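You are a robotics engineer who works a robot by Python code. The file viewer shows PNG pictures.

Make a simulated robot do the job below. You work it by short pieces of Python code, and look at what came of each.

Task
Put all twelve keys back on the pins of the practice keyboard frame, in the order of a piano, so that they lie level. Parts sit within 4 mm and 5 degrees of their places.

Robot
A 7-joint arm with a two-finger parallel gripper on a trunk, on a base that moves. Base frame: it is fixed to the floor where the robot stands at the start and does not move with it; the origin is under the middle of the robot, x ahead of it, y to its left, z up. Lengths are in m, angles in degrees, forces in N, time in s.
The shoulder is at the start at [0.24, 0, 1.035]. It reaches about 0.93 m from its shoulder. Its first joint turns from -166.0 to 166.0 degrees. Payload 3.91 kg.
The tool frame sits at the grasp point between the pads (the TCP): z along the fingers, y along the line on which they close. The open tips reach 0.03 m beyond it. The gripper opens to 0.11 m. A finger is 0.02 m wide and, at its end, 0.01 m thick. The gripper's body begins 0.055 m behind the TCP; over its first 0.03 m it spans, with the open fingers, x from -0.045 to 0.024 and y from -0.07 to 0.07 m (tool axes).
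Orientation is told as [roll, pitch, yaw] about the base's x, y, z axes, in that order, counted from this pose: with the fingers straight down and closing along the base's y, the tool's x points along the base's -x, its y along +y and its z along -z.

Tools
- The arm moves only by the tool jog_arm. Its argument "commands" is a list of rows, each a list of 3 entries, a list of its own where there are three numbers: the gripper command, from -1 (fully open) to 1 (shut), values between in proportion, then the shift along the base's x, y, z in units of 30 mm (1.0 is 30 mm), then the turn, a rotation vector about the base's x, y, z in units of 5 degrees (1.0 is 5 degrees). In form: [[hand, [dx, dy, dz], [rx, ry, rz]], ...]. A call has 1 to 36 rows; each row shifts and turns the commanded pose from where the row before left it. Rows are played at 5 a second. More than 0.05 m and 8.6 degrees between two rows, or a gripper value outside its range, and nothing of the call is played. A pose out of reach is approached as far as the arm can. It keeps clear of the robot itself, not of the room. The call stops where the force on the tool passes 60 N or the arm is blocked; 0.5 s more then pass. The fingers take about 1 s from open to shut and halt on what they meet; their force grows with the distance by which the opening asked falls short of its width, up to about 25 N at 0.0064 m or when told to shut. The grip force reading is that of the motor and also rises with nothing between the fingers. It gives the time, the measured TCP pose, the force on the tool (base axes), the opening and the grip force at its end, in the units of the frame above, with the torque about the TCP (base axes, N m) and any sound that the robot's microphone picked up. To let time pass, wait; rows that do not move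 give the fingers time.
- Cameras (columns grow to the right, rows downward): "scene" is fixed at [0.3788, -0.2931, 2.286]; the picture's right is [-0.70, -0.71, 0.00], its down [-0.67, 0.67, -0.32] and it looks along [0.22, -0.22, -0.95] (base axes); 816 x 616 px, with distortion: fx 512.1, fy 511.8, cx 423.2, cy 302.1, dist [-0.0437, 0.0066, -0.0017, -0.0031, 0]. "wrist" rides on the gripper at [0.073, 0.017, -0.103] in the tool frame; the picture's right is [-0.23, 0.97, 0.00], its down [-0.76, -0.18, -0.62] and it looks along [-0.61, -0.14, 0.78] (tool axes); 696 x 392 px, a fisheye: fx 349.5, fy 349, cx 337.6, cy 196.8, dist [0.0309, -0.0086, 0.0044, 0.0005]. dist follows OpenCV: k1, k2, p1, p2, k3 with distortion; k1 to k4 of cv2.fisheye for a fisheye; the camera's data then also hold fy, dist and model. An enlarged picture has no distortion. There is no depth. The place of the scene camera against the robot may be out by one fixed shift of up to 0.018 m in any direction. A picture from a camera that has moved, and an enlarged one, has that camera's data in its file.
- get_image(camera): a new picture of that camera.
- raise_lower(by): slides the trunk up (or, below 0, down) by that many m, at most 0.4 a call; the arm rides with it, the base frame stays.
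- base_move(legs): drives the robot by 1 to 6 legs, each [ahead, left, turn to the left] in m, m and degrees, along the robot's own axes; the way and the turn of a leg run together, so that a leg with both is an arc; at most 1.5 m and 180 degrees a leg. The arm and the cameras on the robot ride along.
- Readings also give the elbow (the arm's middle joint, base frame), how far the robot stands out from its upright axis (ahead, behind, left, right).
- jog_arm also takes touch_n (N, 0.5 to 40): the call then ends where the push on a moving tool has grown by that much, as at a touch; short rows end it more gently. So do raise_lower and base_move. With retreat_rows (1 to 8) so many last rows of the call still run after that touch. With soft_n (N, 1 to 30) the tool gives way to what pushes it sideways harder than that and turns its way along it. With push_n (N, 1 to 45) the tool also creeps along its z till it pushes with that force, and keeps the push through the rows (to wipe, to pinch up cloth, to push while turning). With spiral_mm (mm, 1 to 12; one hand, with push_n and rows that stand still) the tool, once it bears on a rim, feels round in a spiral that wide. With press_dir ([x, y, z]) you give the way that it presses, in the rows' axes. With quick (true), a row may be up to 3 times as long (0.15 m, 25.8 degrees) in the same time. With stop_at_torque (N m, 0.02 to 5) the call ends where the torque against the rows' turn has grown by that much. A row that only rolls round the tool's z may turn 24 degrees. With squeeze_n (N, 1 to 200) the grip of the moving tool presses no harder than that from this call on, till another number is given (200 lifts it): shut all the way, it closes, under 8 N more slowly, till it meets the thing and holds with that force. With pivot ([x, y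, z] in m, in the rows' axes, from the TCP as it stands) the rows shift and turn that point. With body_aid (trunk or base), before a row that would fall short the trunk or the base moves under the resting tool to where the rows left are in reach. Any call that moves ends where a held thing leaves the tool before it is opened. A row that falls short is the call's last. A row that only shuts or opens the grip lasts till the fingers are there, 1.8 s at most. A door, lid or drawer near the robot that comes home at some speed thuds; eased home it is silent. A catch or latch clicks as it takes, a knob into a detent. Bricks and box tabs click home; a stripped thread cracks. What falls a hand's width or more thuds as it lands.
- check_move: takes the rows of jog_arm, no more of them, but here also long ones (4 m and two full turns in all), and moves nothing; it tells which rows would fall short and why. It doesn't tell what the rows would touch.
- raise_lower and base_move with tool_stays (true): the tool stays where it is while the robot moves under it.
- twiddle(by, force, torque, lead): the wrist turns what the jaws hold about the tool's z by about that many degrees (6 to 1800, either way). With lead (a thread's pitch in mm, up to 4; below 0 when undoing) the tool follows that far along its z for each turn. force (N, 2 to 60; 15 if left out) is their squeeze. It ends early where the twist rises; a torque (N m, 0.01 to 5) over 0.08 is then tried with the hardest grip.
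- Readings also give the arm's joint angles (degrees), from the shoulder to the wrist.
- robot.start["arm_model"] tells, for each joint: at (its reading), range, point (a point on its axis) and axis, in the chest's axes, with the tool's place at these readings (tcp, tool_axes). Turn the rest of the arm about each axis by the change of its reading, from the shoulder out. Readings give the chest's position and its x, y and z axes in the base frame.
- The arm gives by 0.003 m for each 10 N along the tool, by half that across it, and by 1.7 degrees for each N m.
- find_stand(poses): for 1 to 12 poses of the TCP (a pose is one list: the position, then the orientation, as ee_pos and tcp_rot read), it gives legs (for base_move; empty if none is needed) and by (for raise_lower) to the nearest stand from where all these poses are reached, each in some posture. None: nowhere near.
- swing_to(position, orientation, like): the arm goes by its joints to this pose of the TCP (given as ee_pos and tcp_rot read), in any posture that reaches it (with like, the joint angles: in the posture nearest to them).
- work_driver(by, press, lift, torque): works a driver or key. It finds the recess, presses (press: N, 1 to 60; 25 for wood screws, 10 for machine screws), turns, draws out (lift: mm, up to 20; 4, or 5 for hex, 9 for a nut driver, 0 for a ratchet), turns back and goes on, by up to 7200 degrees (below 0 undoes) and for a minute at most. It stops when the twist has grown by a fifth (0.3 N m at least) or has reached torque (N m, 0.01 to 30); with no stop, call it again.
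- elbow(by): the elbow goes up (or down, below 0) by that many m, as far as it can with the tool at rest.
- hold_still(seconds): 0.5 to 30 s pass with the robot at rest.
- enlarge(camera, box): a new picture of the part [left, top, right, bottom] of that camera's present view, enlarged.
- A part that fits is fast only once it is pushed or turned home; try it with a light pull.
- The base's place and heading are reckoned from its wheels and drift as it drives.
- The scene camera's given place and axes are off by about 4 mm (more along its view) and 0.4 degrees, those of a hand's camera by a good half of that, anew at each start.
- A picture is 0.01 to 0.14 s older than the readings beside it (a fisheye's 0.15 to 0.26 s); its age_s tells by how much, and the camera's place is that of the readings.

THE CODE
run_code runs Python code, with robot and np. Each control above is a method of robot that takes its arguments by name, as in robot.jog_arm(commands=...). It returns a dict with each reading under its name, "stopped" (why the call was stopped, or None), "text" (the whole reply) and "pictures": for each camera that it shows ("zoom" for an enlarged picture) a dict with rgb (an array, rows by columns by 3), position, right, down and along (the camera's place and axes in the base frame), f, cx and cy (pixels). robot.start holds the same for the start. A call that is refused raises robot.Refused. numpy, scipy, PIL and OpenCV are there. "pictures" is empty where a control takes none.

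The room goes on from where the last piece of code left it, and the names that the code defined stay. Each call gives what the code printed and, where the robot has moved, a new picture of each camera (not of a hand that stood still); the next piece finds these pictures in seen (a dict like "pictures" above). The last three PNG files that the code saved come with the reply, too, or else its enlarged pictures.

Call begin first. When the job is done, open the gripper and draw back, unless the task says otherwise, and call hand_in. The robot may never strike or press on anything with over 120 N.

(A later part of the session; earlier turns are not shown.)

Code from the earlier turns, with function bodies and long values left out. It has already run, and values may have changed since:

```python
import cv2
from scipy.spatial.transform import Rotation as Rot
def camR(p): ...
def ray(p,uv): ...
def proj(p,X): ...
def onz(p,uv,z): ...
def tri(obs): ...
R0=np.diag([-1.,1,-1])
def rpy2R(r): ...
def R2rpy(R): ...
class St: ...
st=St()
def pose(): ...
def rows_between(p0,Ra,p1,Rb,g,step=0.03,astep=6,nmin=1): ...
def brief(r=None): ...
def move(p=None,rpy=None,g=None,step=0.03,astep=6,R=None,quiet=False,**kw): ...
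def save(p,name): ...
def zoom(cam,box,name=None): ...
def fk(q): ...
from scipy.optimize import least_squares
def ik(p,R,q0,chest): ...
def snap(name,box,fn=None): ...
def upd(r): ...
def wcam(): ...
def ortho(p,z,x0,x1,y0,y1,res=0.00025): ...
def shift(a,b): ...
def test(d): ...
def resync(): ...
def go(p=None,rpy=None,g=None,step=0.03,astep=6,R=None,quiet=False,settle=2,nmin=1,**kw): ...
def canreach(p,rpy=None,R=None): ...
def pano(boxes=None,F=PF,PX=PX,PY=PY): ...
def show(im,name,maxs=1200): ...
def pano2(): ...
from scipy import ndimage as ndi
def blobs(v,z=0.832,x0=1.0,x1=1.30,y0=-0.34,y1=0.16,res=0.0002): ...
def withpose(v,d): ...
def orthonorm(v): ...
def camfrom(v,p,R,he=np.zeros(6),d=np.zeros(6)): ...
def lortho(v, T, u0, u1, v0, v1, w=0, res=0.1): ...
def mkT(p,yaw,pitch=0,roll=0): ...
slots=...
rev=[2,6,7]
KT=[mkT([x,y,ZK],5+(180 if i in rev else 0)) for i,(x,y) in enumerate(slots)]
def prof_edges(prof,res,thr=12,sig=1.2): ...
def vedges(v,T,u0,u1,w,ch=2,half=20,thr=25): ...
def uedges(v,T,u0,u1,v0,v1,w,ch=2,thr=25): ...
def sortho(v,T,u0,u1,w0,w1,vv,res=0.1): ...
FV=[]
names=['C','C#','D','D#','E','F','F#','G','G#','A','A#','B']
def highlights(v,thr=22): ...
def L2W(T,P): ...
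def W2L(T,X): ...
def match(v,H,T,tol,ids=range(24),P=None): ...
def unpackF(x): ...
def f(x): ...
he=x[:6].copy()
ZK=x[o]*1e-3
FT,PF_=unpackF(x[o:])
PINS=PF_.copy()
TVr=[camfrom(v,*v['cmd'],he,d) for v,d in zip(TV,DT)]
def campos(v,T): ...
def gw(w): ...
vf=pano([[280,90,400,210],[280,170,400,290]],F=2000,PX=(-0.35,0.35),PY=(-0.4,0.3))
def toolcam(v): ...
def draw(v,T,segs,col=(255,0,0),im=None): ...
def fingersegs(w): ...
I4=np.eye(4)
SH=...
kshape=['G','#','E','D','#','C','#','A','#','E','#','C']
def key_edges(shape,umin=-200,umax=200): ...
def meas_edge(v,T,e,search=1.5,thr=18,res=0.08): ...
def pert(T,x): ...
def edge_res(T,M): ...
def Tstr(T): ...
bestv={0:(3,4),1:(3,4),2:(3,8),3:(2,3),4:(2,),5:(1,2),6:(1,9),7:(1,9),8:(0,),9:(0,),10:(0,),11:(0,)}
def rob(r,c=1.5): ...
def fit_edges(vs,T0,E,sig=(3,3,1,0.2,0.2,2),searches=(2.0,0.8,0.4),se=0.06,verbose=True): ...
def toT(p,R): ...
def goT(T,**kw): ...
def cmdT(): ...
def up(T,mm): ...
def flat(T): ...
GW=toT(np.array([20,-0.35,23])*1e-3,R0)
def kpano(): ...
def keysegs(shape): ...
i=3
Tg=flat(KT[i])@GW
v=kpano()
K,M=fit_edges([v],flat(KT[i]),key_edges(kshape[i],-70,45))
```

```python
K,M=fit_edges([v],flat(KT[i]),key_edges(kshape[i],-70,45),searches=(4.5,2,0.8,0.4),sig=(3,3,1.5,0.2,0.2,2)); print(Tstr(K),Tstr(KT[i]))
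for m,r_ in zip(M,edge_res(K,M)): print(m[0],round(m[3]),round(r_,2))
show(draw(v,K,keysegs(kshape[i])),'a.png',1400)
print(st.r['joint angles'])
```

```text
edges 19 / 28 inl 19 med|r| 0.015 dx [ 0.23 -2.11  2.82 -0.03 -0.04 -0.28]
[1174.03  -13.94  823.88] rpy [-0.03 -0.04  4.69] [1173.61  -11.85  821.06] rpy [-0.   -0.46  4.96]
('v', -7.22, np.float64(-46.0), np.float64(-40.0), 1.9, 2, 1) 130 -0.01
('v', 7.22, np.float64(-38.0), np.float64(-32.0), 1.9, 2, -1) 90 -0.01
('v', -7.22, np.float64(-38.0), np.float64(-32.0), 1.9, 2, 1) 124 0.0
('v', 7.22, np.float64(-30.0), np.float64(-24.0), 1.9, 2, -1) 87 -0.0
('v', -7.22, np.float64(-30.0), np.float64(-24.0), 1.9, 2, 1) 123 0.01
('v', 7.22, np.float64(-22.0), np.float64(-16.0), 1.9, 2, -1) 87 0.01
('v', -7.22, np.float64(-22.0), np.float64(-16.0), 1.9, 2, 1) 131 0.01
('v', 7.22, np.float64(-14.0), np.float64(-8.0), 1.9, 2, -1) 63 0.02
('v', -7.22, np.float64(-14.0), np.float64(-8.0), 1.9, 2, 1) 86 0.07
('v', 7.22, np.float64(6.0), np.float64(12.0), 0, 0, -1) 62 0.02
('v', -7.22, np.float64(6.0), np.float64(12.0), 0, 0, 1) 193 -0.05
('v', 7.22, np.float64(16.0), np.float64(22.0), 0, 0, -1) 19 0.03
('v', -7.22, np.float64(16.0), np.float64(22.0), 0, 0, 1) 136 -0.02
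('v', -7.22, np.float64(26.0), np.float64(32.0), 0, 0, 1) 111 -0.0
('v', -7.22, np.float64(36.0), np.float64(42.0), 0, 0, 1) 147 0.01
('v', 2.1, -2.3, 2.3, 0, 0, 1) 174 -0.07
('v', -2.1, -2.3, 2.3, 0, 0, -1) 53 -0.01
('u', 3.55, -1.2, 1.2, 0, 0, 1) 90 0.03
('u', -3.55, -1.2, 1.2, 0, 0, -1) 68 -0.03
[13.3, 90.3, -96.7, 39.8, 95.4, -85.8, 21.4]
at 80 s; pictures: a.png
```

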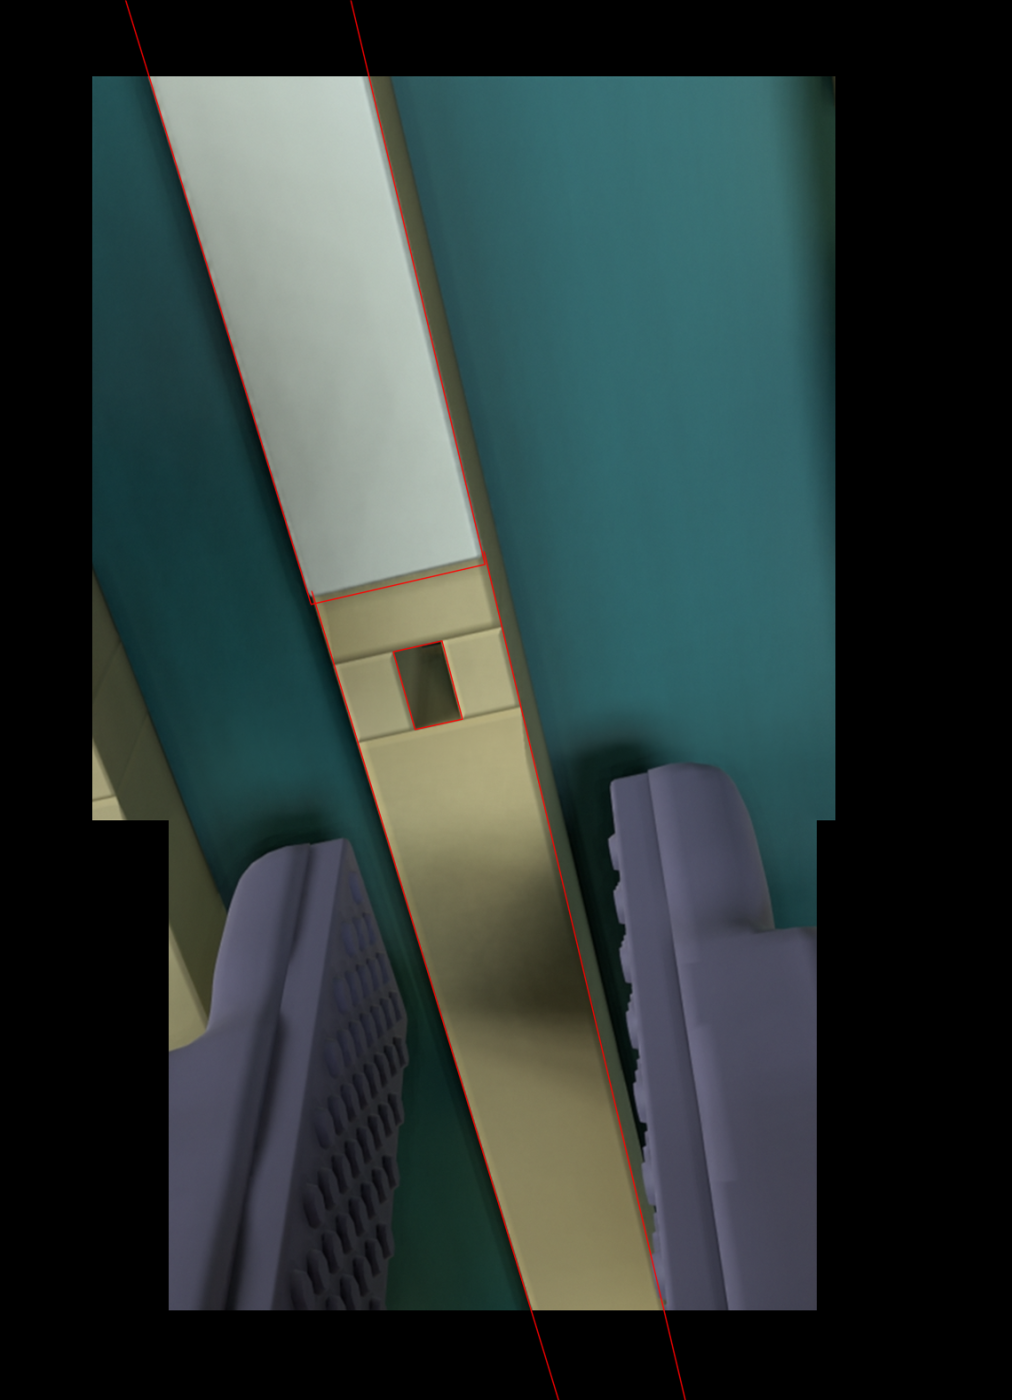

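```python
def findkey(i,T0,wide=True,verbose=True):
    v=kpano(); K,M=fit_edges([v],T0,key_edges(kshape[i],-70,45),searches=(4.5,2,0.8,0.4) if wide else (2,0.8,0.4),sig=(3,3,2,0.2,0.2,2),verbose=verbose)
    return v,K,M
def inhand(K): return np.linalg.inv(cmdT())@K
def Hstr(K):
    # tool pose in key frame
    G=np.linalg.inv(K)@cmdT(); return 'tcp in key '+str(np.round(G[:3,3]*1e3,2))+' rpy '+str(np.round(R2rpy(G[:3,:3]),2))
goT(up(flat(K)@GW,8),step=0.005,settle=5)
v,K,M=findkey(i,flat(K)); print(Hstr(K))
goT(flat(K)@GW,step=0.004,settle=5)
v,K,M=findkey(i,flat(K)); print(Hstr(K))
show(draw(v,K,keysegs(kshape[i])),'a.png',1000)
```

```text
!! pose differs from command [-0.0026  0.0017 -0.0026  0.1159 -0.1912 -0.0849]
t 81.6 p [1.1914, -0.011, 0.8523] rot [0.1, -0.2, 4.6] F [-0.6, -0.3, -0.2] M [-0.03, 0.01, 0.02] w 0.0217 ff 0.1 stop None
  edges 18 / 28 inl 18 med|r| 0.015 dx [ 0.32 -0.86 -0.17 -0.01 -0.03  0.23]
tcp in key [19.7   0.42 31.16] rpy [ 0.01  0.03 -0.23]
t 83.3 p [1.1916, -0.0121, 0.845] rot [0.1, -0.1, 4.6] F [0.5, -0.1, 0.7] M [0.01, 0.03, 0.04] w 0.0217 ff 0.1 stop None
  edges 19 / 28 inl 19 med|r| 0.015 dx [ 0.18  0.34  0.27 -0.01 -0.04  0.23]
tcp in key [19.83 -0.77 22.71] rpy [ 0.01  0.04 -0.23]
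at 83 s; pictures: scene, wrist, a.png
```

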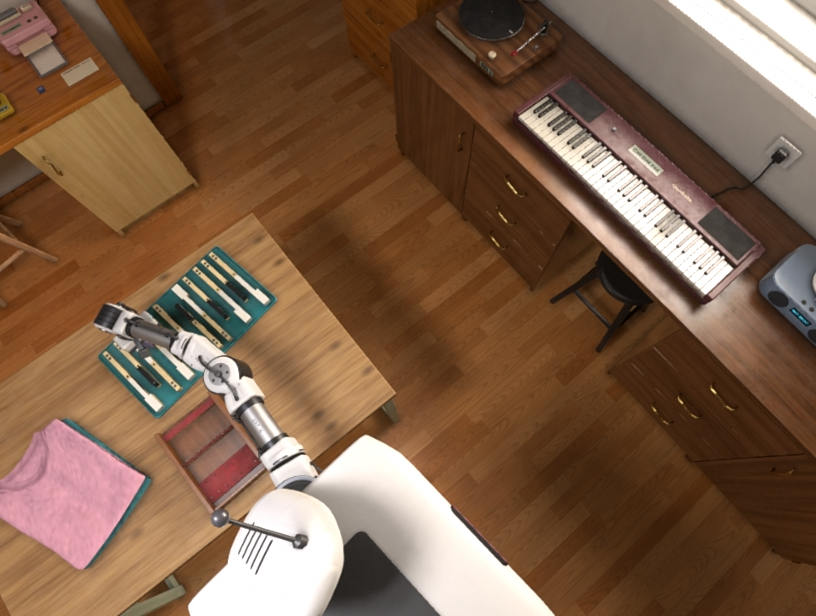

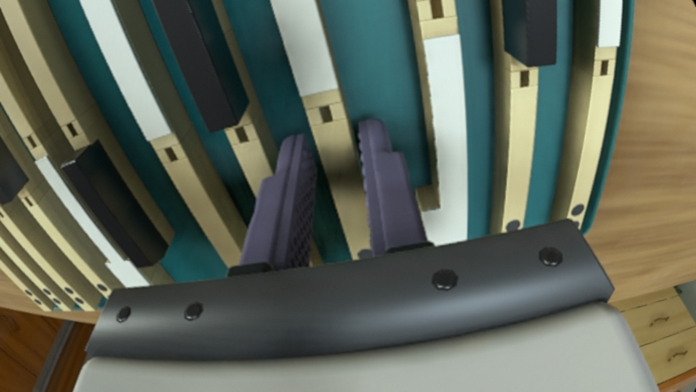

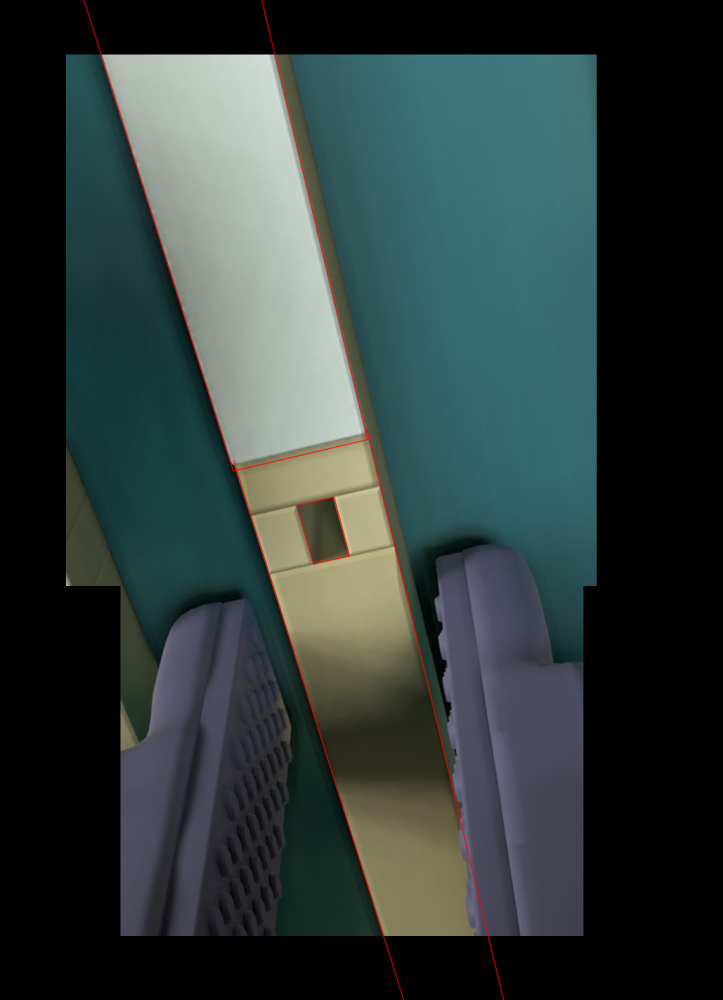

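```python
def go(p=None,rpy=None,g=None,step=0.03,astep=6,R=None,quiet=False,settle=2,nmin=1,**kw):
    if g is not None: st.g=g
    p1=st.cp.copy() if p is None else np.array(p,float)
    Rb=R if R is not None else (st.cR if rpy is None else rpy2R(rpy))
    rows=rows_between(st.cp,st.cR,p1,Rb,st.g,step,astep,nmin)+[[float(st.g),[0,0,0],[0,0,0]]]*settle
    while rows:
        r=upd(robot.jog_arm(commands=rows[:36],**kw)); rows=rows[36:]
        if r['stopped']: break
    if r['stopped']: resync(); print(r['text'])
    else:
        st.cp,st.cR=p1,Rb
        a,b=pose(); st.log.append(np.r_[a-p1,Rot.from_matrix(b@Rb.T).as_rotvec(degrees=True)])
        if np.linalg.norm(a-p1)>0.007 or np.linalg.norm(st.log[-1][3:])>1.2: print('!! pose differs from command',st.log[-1])
    for l in r['text'].split('\n'):
        if any(w in l.lower() for w in ('sound','heard','thud','click','microphone')): print('SOUND:',l)
    if not quiet or r['stopped']: brief()
    return r
go(g=1.0,settle=5)
v,K,M=findkey(i,K,wide=False); print(Hstr(K)); H=inhand(K)
goT(up(cmdT(),10),step=0.004,settle=4)
v,K,M=findkey(i,cmdT()@H,wide=False); print(Hstr(K)); H=inhand(K)
show(draw(v,K,keysegs(kshape[i])),'a.png',1000)
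```

```text
t 85.1 p [1.1916, -0.0121, 0.8451] rot [0.0, -0.2, 5.1] F [-0.1, 0.1, -0.1] M [-0.03, 0.04, -0.01] w 0.0133 ff 25.5 stop None
  edges 17 / 28 inl 17 med|r| 0.013 dx [-0.02 -0.39 -0.25 -0.01 -0.03 -0.46]
tcp in key [19.87 -0.23 22.95] rpy [0.02 0.07 0.23]
t 86.6 p [1.1938, -0.0118, 0.8541] rot [0.1, -0.2, 5.1] F [0.1, -0.4, -0.6] M [0.0, -0.04, 0.0] w 0.0133 ff 25.0 stop None
  edges 17 / 28 inl 17 med|r| 0.011 dx [-0.05  0.01  0.1  -0.02 -0.01  0.04]
tcp in key [19.92 -0.26 22.84] rpy [0.04 0.08 0.19]
at 87 s; pictures: scene, wrist, a.png
```

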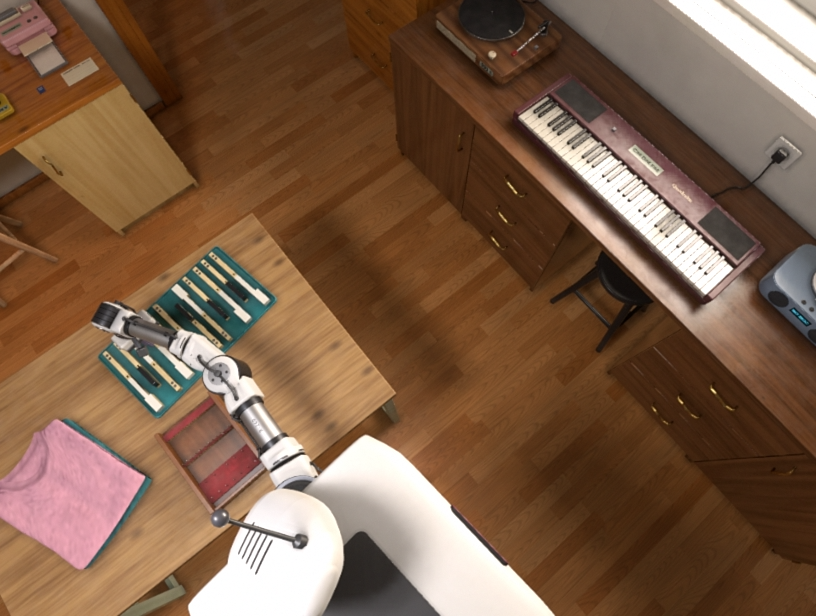

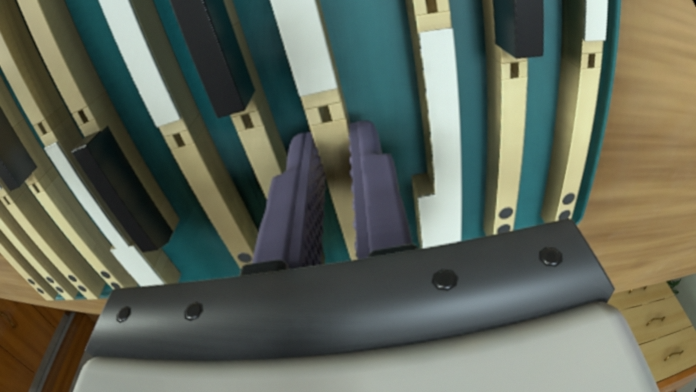

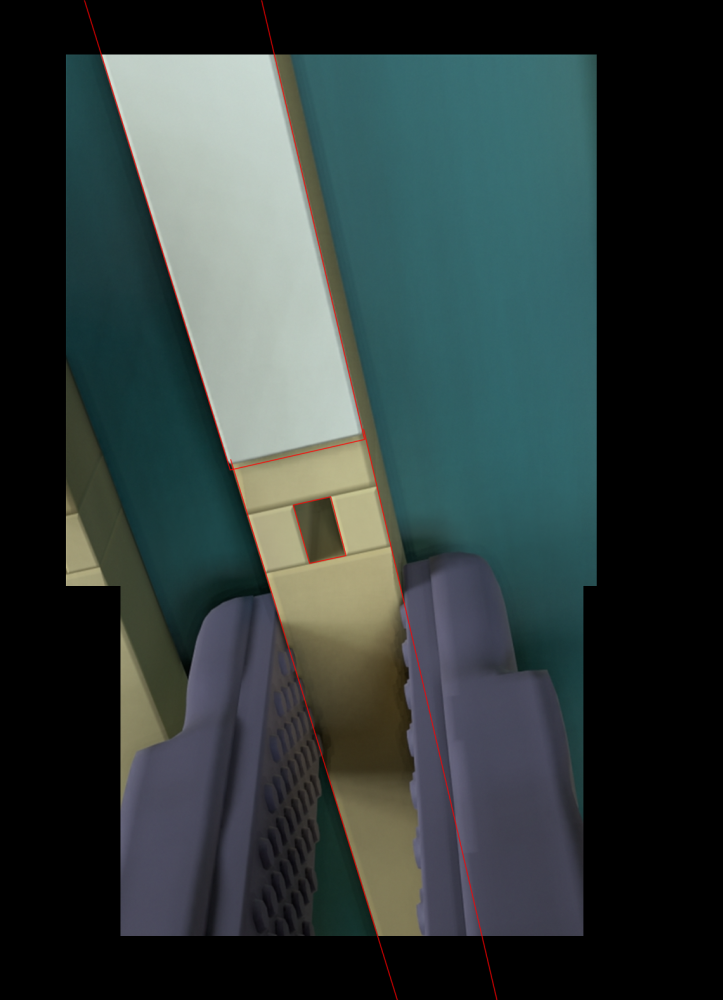

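```python
def goalK(F,j,h,pitch=0,du=0,dv=0):
    # key frame with its slot on pin j, wood top h mm above its seat
    return F@mkT(np.array([PINS[j,0]+du,PINS[j,1]+dv,-8+h])*1e-3,0,-pitch)
def fpano():
    v=pano([[265,0,395,130],[270,100,400,230],[150,30,300,180],[365,0,515,150]],F=1700,PX=(-0.7,0.7),PY=(-0.7,0.1)); return camfrom(v,*v['cmd'],he)
j=2
goT(up(cmdT(),75),step=0.015,quiet=True,settle=0)
Tt=goalK(FT,j,41)@np.linalg.inv(H)
goT(up(Tt,25),step=0.025,quiet=True,settle=0)
goT(Tt,step=0.01,settle=5)
v=fpano()
K,M=fit_edges([v],cmdT()@H,key_edges(kshape[i],-70,45),searches=(1.0,0.5),sig=(1,1,1,0.2,0.5,0.5)); print(Hstr(K))
Hh=highlights(v); im=draw(v,K,keysegs(kshape[i]))
for p_ in proj(v,L2W(FT,PINS)): cv2.circle(im,tuple(np.round(p_).astype(int)),14,(0,255,0),1)
for p_ in Hh: cv2.circle(im,tuple(np.round(p_[:2]).astype(int)),9,(0,0,255),1)
show(im,'a.png',1600)
```

```text
t 93.3 p [0.8579, 0.0985, 0.9158] rot [0.1, 0.1, -2.1] F [-0.8, -0.5, -0.4] M [-0.01, -0.02, -0.02] w 0.0133 ff 25.4 stop None
  edges 16 / 28 inl 16 med|r| 0.008 dx [ 0.12 -0.05 -0.12 -0.02 -0.01  0.1 ]
tcp in key [19.81 -0.25 22.96] rpy [0.06 0.09 0.09]
at 93 s; pictures: scene, wrist, a.png
```

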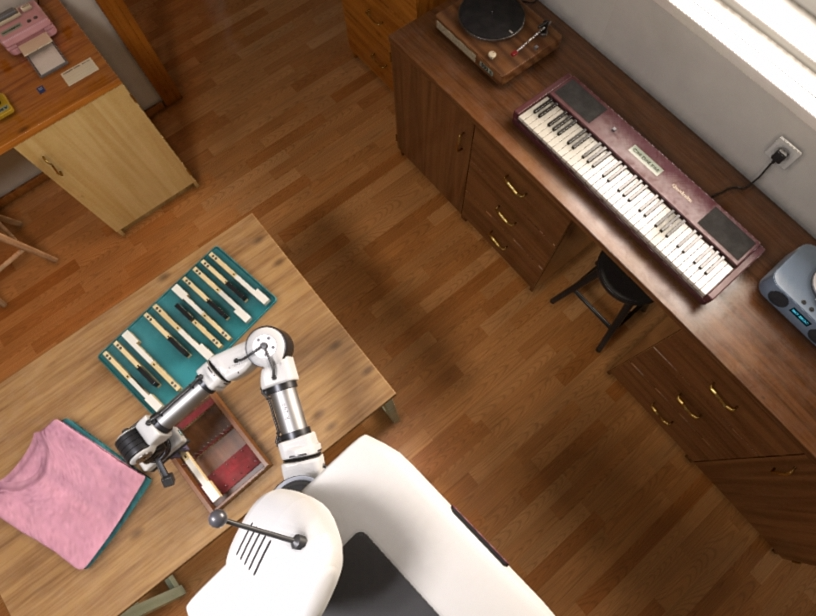

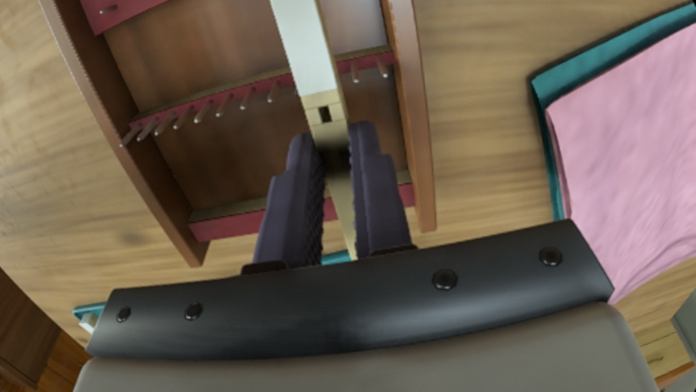

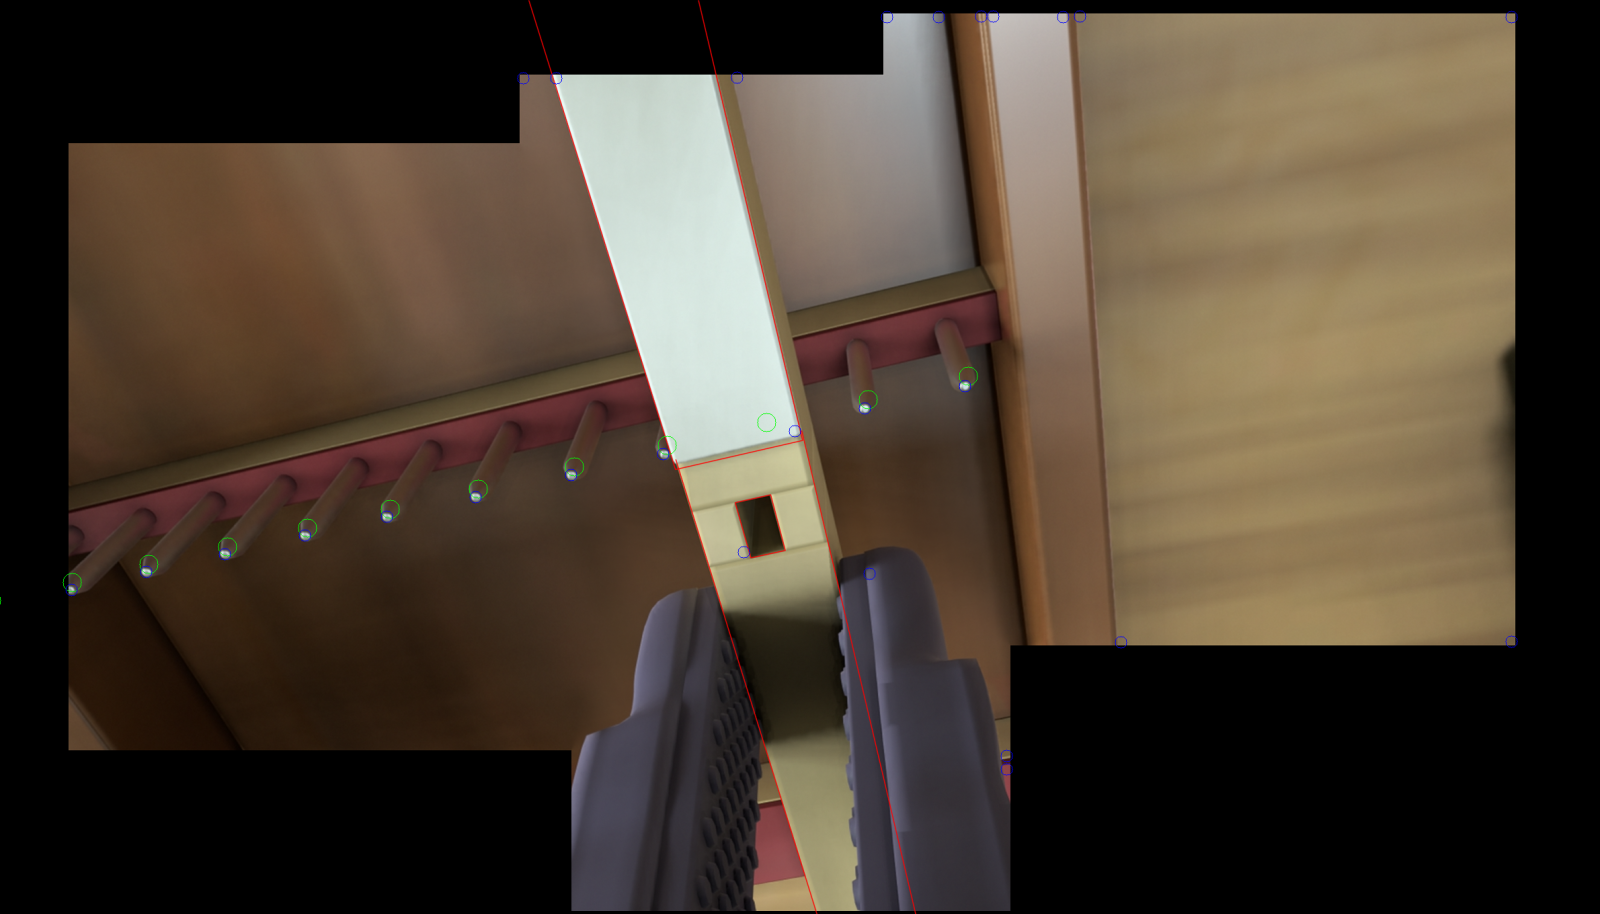

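```python
def fit_frame(v,F0,ids=range(24),tol=40,sig=(3,3,3,0.15,0.15,0.6),verbose=True,thr=18):
    Hh=highlights(v,thr); uv=proj(v,L2W(F0,PINS)); ids=list(ids)
    # vote for the image shift
    best=(0,np.zeros(2))
    for j in ids:
        for h in Hh:
            d=h[:2]-uv[j]
            if np.linalg.norm(d)<tol:
                dd=np.linalg.norm(Hh[None,:,:2]-(uv[ids]+d)[:,None],axis=2).min(1); sc=np.exp(-(dd/8)**2).sum()
                if sc>best[0]: best=(sc,d)
    m=[]
    for j in ids:
        dd=np.linalg.norm(Hh[:,:2]-uv[j]-best[1],axis=1); k=dd.argmin()
        if dd[k]<16: m.append((j,Hh[k,:2]))
    x=np.zeros(6);sig=np.array(sig,float)
    for it in range(2):
        J=[a for a,b in m];U=np.array([b for a,b in m])
        for c in (10,1.5):
            x=least_squares(lambda x:np.r_[rob((proj(v,L2W(pert(F0,x),PINS[J]))-U).ravel()/0.6,c),x/sig],x).x
        F=pert(F0,x); uv=proj(v,L2W(F,PINS)); m=[]
        for j in ids:
            dd=np.linalg.norm(Hh[:,:2]-uv[j],axis=1); k=dd.argmin()
            if dd[k]<3: m.append((j,Hh[k,:2]))
    r=np.array([np.linalg.norm(uv[j]-b) for j,b in m])
    if verbose: print('  pins',[a for a,b in m],'rms px',round(float(np.sqrt(np.mean(r**2))),2),'dx',np.round(x,2))
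    return F,m
def offs(F,K,j):
    shape=names[j]; R_=np.linalg.inv(F)@K
    b=L2W(R_,[0,0,-18])[0]*1e3; t=L2W(R_,[0,0,0])[0]*1e3
    fl=PINS[12+j]-PINS[j]; f_=L2W(R_,[fl[0],fl[1],-18])[0]*1e3
    e=Rot.from_matrix(R_[:3,:3]).as_euler('xyz',degrees=True)
    return dict(du=b[0]-PINS[j,0],dv=b[1]-PINS[j,1],h=t[2]+8,front_dv=f_[1]-PINS[12+j,1],front_h=f_[2]+26,roll=e[0],pitch=-e[1],yaw=e[2])
def pr(d): print('   '+' '.join(f'{k}={x:.2f}' for k,x in d.items()))
def measure(j,shape,H,F0=None,show_=None,refit=True):
    v=fpano(); K=cmdT()@H
    if refit: K,M=fit_edges([v],K,key_edges(shape,-70,45),searches=(1.0,0.5),sig=(1,1,1,0.1,0.3,0.3))
    F,m=fit_frame(v,FT if F0 is None else F0); o=offs(F,K,j); pr(o)
    if show_:
        im=draw(v,K,keysegs(shape))
        for p_ in proj(v,L2W(F,PINS)): cv2.circle(im,tuple(np.round(p_).astype(int)),12,(0,255,0),1)
        show(im,show_,1400)
    return v,K,F,o
F,m=fit_frame(v,FT); pr(offs(F,K,j)); H=inhand(K)
def flatH(H):
    return H
goT(goalK(flat(F),j,30)@np.linalg.inv(H),step=0.005,settle=5)
v,K,F,o=measure(j,kshape[i],H)
```

```text
pins [0, 1, 3, 4, 5, 6, 7, 8, 9] rms px 0.7 dx [ 0.8  -0.68  0.61  0.01 -0.   -0.09]
   du=-0.76 dv=0.63 h=40.27 front_dv=0.23 front_h=40.25 roll=-0.02 pitch=0.01 yaw=0.19
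t 95.0 p [0.8598, 0.0985, 0.9056] rot [0.1, 0.0, -2.1] F [-0.4, -0.3, -0.4] M [0.0, 0.0, 0.01] w 0.0133 ff 25.1 stop None
  edges 16 / 28 inl 16 med|r| 0.008 dx [ 0.01 -0.01 -0.03 -0.   -0.    0.01]
  pins [0, 1, 3, 4, 5, 6, 7, 8, 9] rms px 0.48 dx [-0.03 -0.21  0.37  0.08 -0.   -0.28]
   du=0.69 dv=-0.47 h=30.14 front_dv=-0.88 front_h=30.13 roll=-0.08 pitch=0.00 yaw=0.20
at 95 s; pictures: scene, wrist, 256_zoom.png, 257_zoom.png, 258_zoom.png
```

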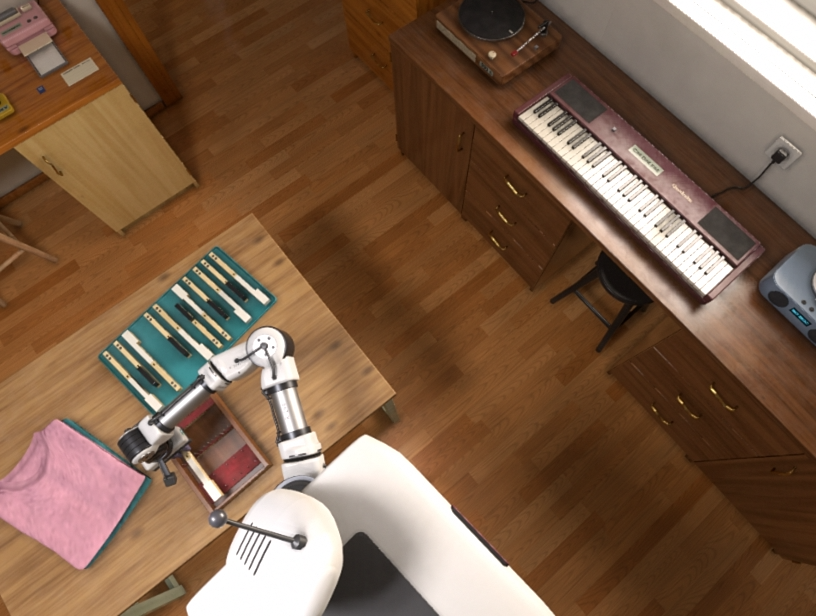

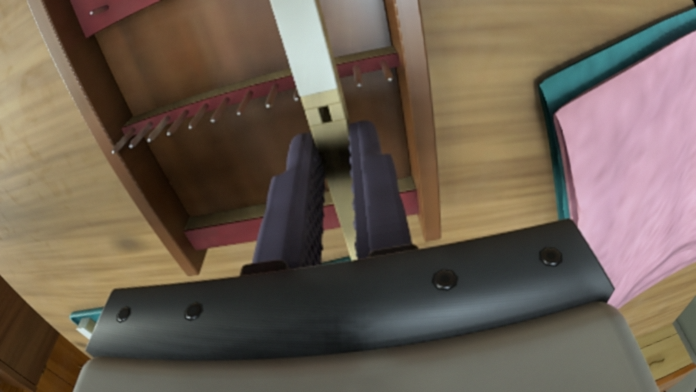

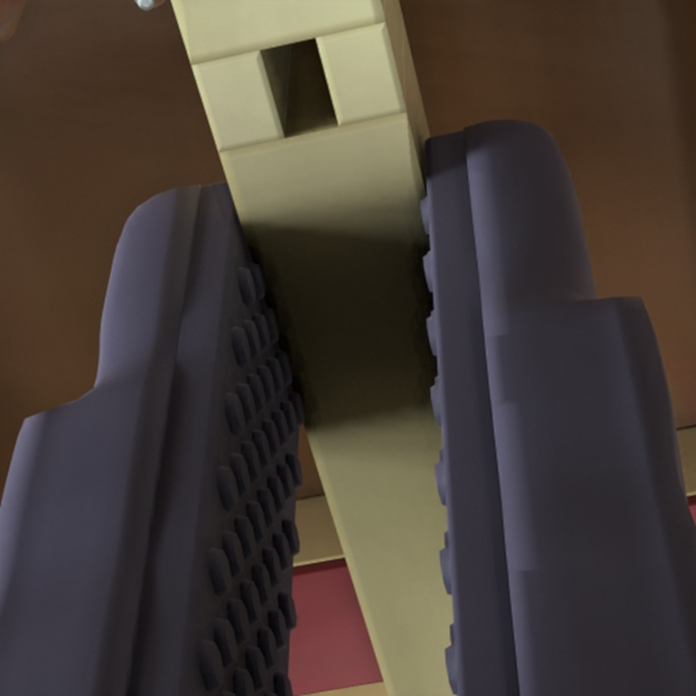

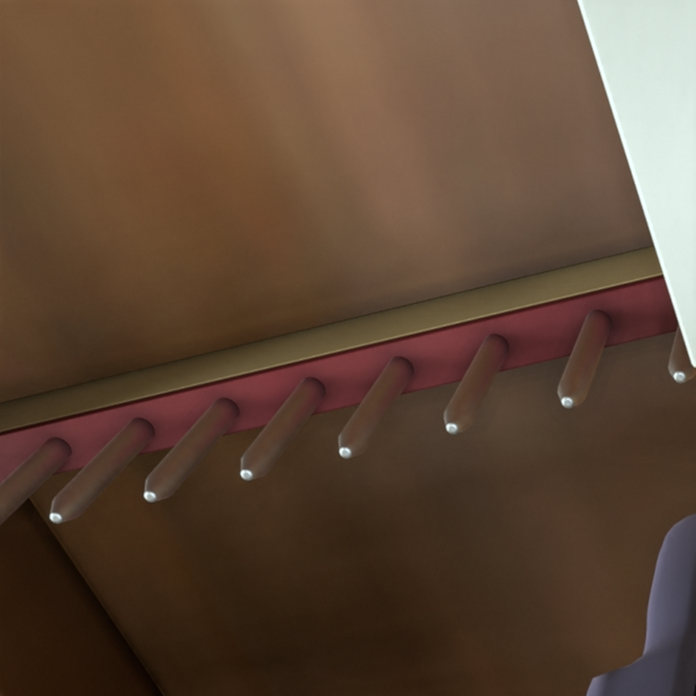

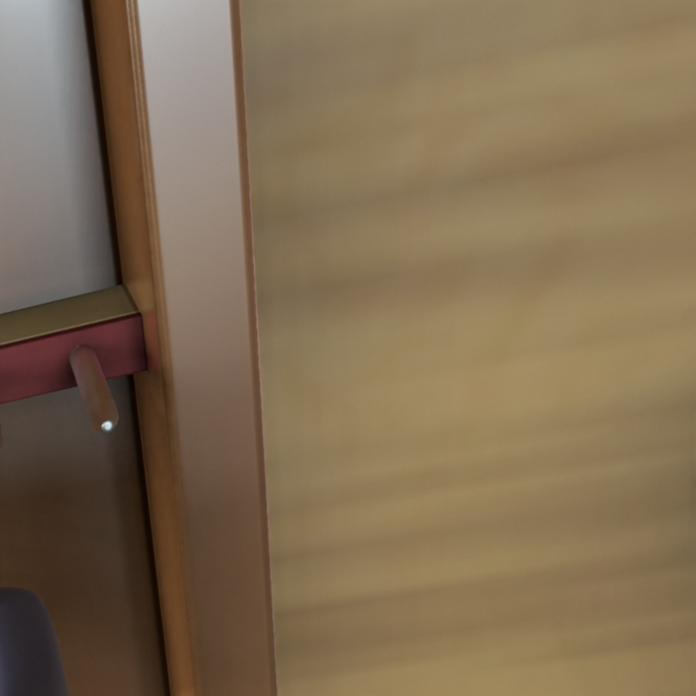

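```python
def nudge(du=0,dv=0,dh=0,dyaw=0,dpitch=0,settle=5,step=0.003,quiet=True,**kw):
    # move the held key in frame axes; turns about the slot
    Rf=FT[:3,:3]; c=(cmdT()@H)[:3,3]
    Rm=Rf@Rot.from_euler('xyz',[0,-dpitch,dyaw],degrees=True).as_matrix()@Rf.T
    p=c+Rm@(st.cp-c)+Rf@np.array([du,dv,dh])*1e-3
    return go(p,R=Rm@st.cR,settle=settle,step=step,quiet=quiet,**kw)
for n in range(3):
    nudge(du=-0.6*o['du'],dv=-0.6*o['dv'],dyaw=-o['yaw'],dh=-0.5); print(st.r['joint angles'])
    v,K,F,o=measure(j,kshape[i],H,show_='a.png')
```

```text
[33.9, 99.2, -92.3, 122.3, 96.7, -83.1, 90.5]
  edges 16 / 28 inl 16 med|r| 0.009 dx [ 0.01 -0.01 -0.02 -0.   -0.01  0.02]
  pins [0, 1, 3, 4, 5, 6, 7, 8, 9] rms px 0.54 dx [ 0.51 -0.77  0.04  0.08  0.    0.02]
   du=-0.02 dv=0.36 h=29.98 front_dv=0.97 front_h=29.96 roll=-0.09 pitch=0.01 yaw=-0.29
[33.9, 99.1, -92.5, 122.3, 96.5, -83.0, 90.5]
  edges 16 / 28 inl 16 med|r| 0.009 dx [ 0.02 -0.02 -0.04 -0.   -0.01  0.03]
  pins [0, 1, 3, 4, 5, 6, 7, 8, 9] rms px 0.53 dx [ 0.7  -0.94  1.26  0.06  0.    0.3 ]
   du=0.04 dv=0.31 h=28.26 front_dv=0.87 front_h=28.25 roll=-0.07 pitch=0.01 yaw=-0.27
[34.0, 99.0, -92.4, 122.5, 96.4, -83.0, 90.1]
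  edges 16 / 28 inl 16 med|r| 0.008 dx [ 0.02 -0.02 -0.04 -0.   -0.    0.04]
  pins [0, 1, 3, 4, 5, 6, 7, 8, 9] rms px 0.41 dx [ 1.14 -0.23  0.92  0.09  0.    0.09]
   du=-0.61 dv=-0.59 h=28.07 front_dv=-1.04 front_h=28.07 roll=-0.10 pitch=0.00 yaw=0.22
at 99 s; pictures: scene, wrist, a.png
```

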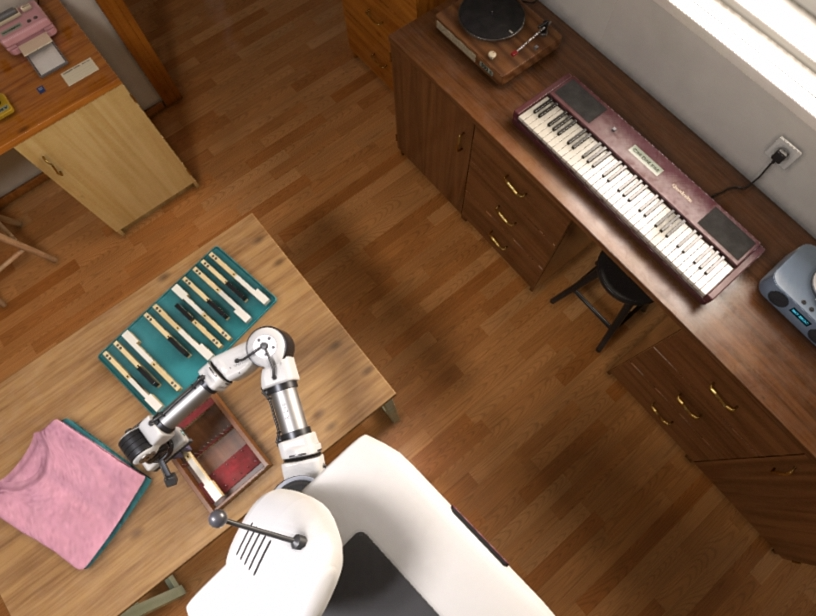

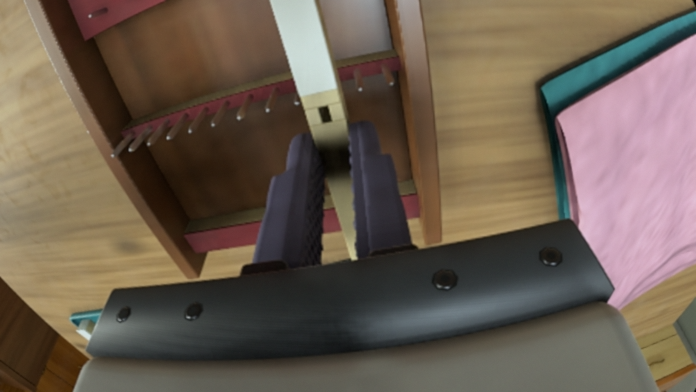

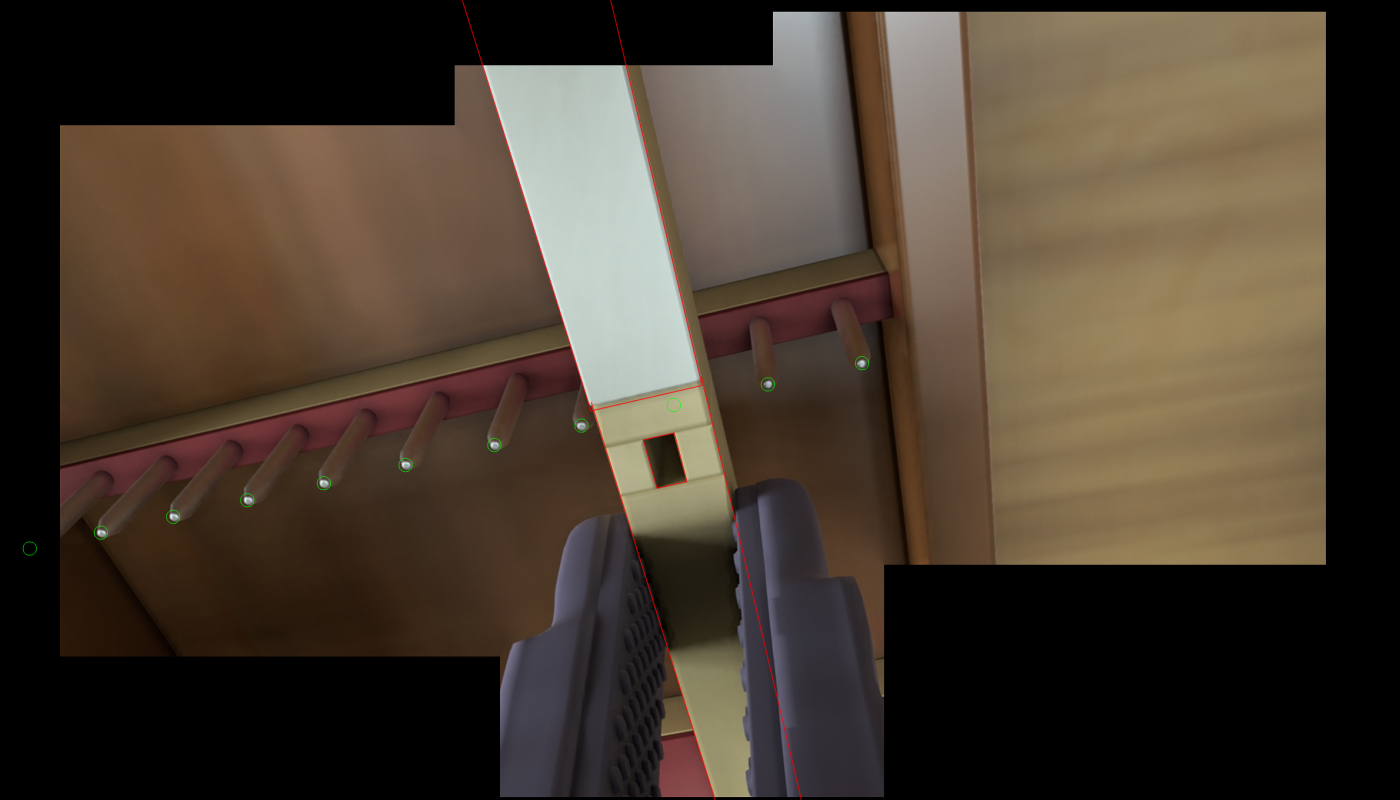

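```python
def qpano():
    v=pano([[160,20,330,190],[330,0,470,140]],F=1500,PX=(-0.7,0.6),PY=(-0.7,0.05)); return camfrom(v,*v['cmd'],he)
def quick(j,H,tag=''):
    v=qpano(); F,m=fit_frame(v,FT,verbose=False); o=offs(F,cmdT()@H,j); print(tag,len(m),end=''); pr(o); return o
H=inhand(K)
nudge(dh=3,dyaw=-0.25,dv=0.2,du=0.3); o=quick(j,H,'moved')
for n in range(6):
    upd(robot.hold_still(seconds=1.0)); o=quick(j,H,'hold%d'%n)
for a in (1.0,-1.0,1.0,-1.0):
    nudge(dyaw=a,settle=2); nudge(dyaw=-a,settle=5); o=quick(j,H,'exc %g'%a)
show(v,'a.png',300)
```

```text
moved 9   du=0.04 dv=0.20 h=31.30 front_dv=-0.25 front_h=31.30 roll=-0.08 pitch=0.00 yaw=0.22
hold0 9   du=0.03 dv=0.18 h=31.30 front_dv=-0.30 front_h=31.30 roll=-0.07 pitch=0.00 yaw=0.23
hold1 9   du=0.03 dv=0.20 h=31.27 front_dv=-0.25 front_h=31.27 roll=-0.09 pitch=0.00 yaw=0.22
hold2 9   du=0.03 dv=0.21 h=31.27 front_dv=-0.24 front_h=31.26 roll=-0.09 pitch=0.00 yaw=0.22
hold3 9   du=0.02 dv=0.20 h=31.29 front_dv=-0.27 front_h=31.29 roll=-0.08 pitch=0.00 yaw=0.23
hold4 9   du=0.02 dv=0.19 h=31.30 front_dv=-0.28 front_h=31.30 roll=-0.07 pitch=0.00 yaw=0.23
hold5 9   du=0.02 dv=0.19 h=31.31 front_dv=-0.29 front_h=31.31 roll=-0.07 pitch=0.00 yaw=0.23
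exc 1 9   du=0.12 dv=-1.15 h=30.85 front_dv=-1.23 front_h=30.85 roll=-0.07 pitch=0.00 yaw=0.04
exc -1 9   du=0.14 dv=0.26 h=30.49 front_dv=0.16 front_h=30.49 roll=-0.07 pitch=0.00 yaw=0.05
exc 1 9   du=0.20 dv=0.26 h=30.95 front_dv=0.14 front_h=30.95 roll=-0.05 pitch=0.00 yaw=0.06
exc -1 9   du=0.23 dv=0.26 h=30.58 front_dv=0.12 front_h=30.57 roll=-0.06 pitch=0.00 yaw=0.07
at 114 s; pictures: scene, wrist, a.png
```

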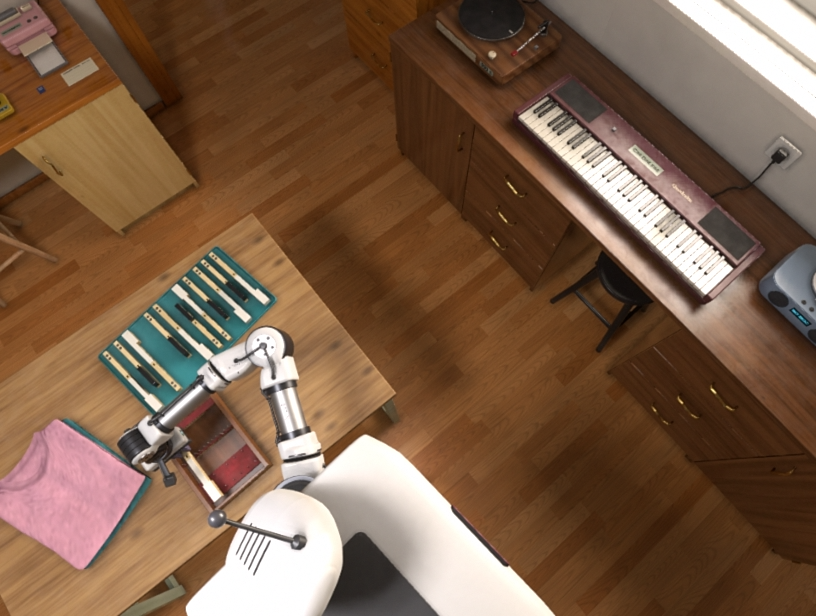

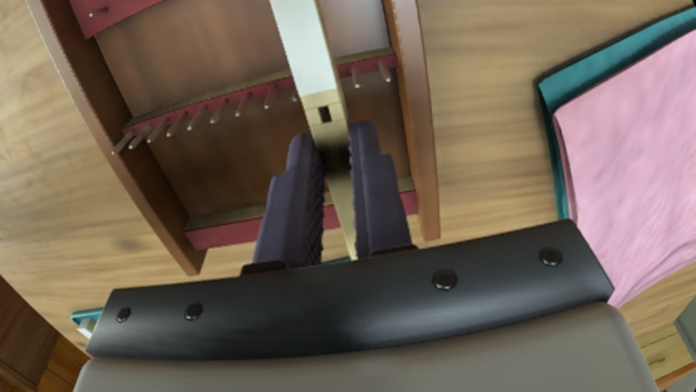

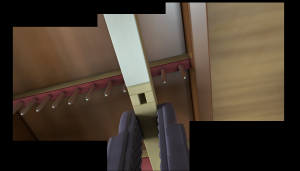

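```python
r=nudge(dv=-0.15,dh=-8,step=0.001,touch_n=4,quiet=False)
v,K,F,o=measure(j,kshape[i],H)
if not r['stopped'] and abs(o['dv'])<0.7:
    r=nudge(dh=-(o['h']-9.5),step=0.001,touch_n=4,quiet=False)
    v,K,F,o=measure(j,kshape[i],H)
show(v,'a.png',1400)
```

```text
t 117.4 p [0.8586, 0.0996, 0.8984] rot [0.1, 0.1, -2.3] F [0.7, -0.4, -0.2] M [0.03, -0.03, -0.01] w 0.0133 ff 24.6 stop None
  edges 16 / 28 inl 16 med|r| 0.008 dx [ 0.01 -0.02 -0.02 -0.   -0.    0.05]
  pins [0, 1, 3, 4, 5, 6, 7, 8, 9] rms px 0.53 dx [ 0.22 -1.03  1.71  0.1   0.    0.  ]
   du=0.56 dv=0.23 h=22.25 front_dv=0.02 front_h=22.24 roll=-0.11 pitch=0.00 yaw=0.10
t 121.2 p [0.8602, 0.0989, 0.8852] rot [0.2, 0.0, -2.5] F [-0.5, 2.6, -0.6] M [0.11, 0.0, -0.06] w 0.0133 ff 24.3 stop None
  edges 16 / 28 inl 16 med|r| 0.009 dx [ 0.02 -0.01 -0.04 -0.   -0.01  0.05]
  pins [0, 1, 2, 3, 4, 5, 6, 7, 8] rms px 0.89 dx [ 0.29 -0.55  1.51  0.01  0.    0.07]
   du=0.56 dv=-0.24 h=9.75 front_dv=-0.30 front_h=9.72 roll=-0.02 pitch=0.02 yaw=0.03
at 121 s; pictures: scene, wrist, a.png
```

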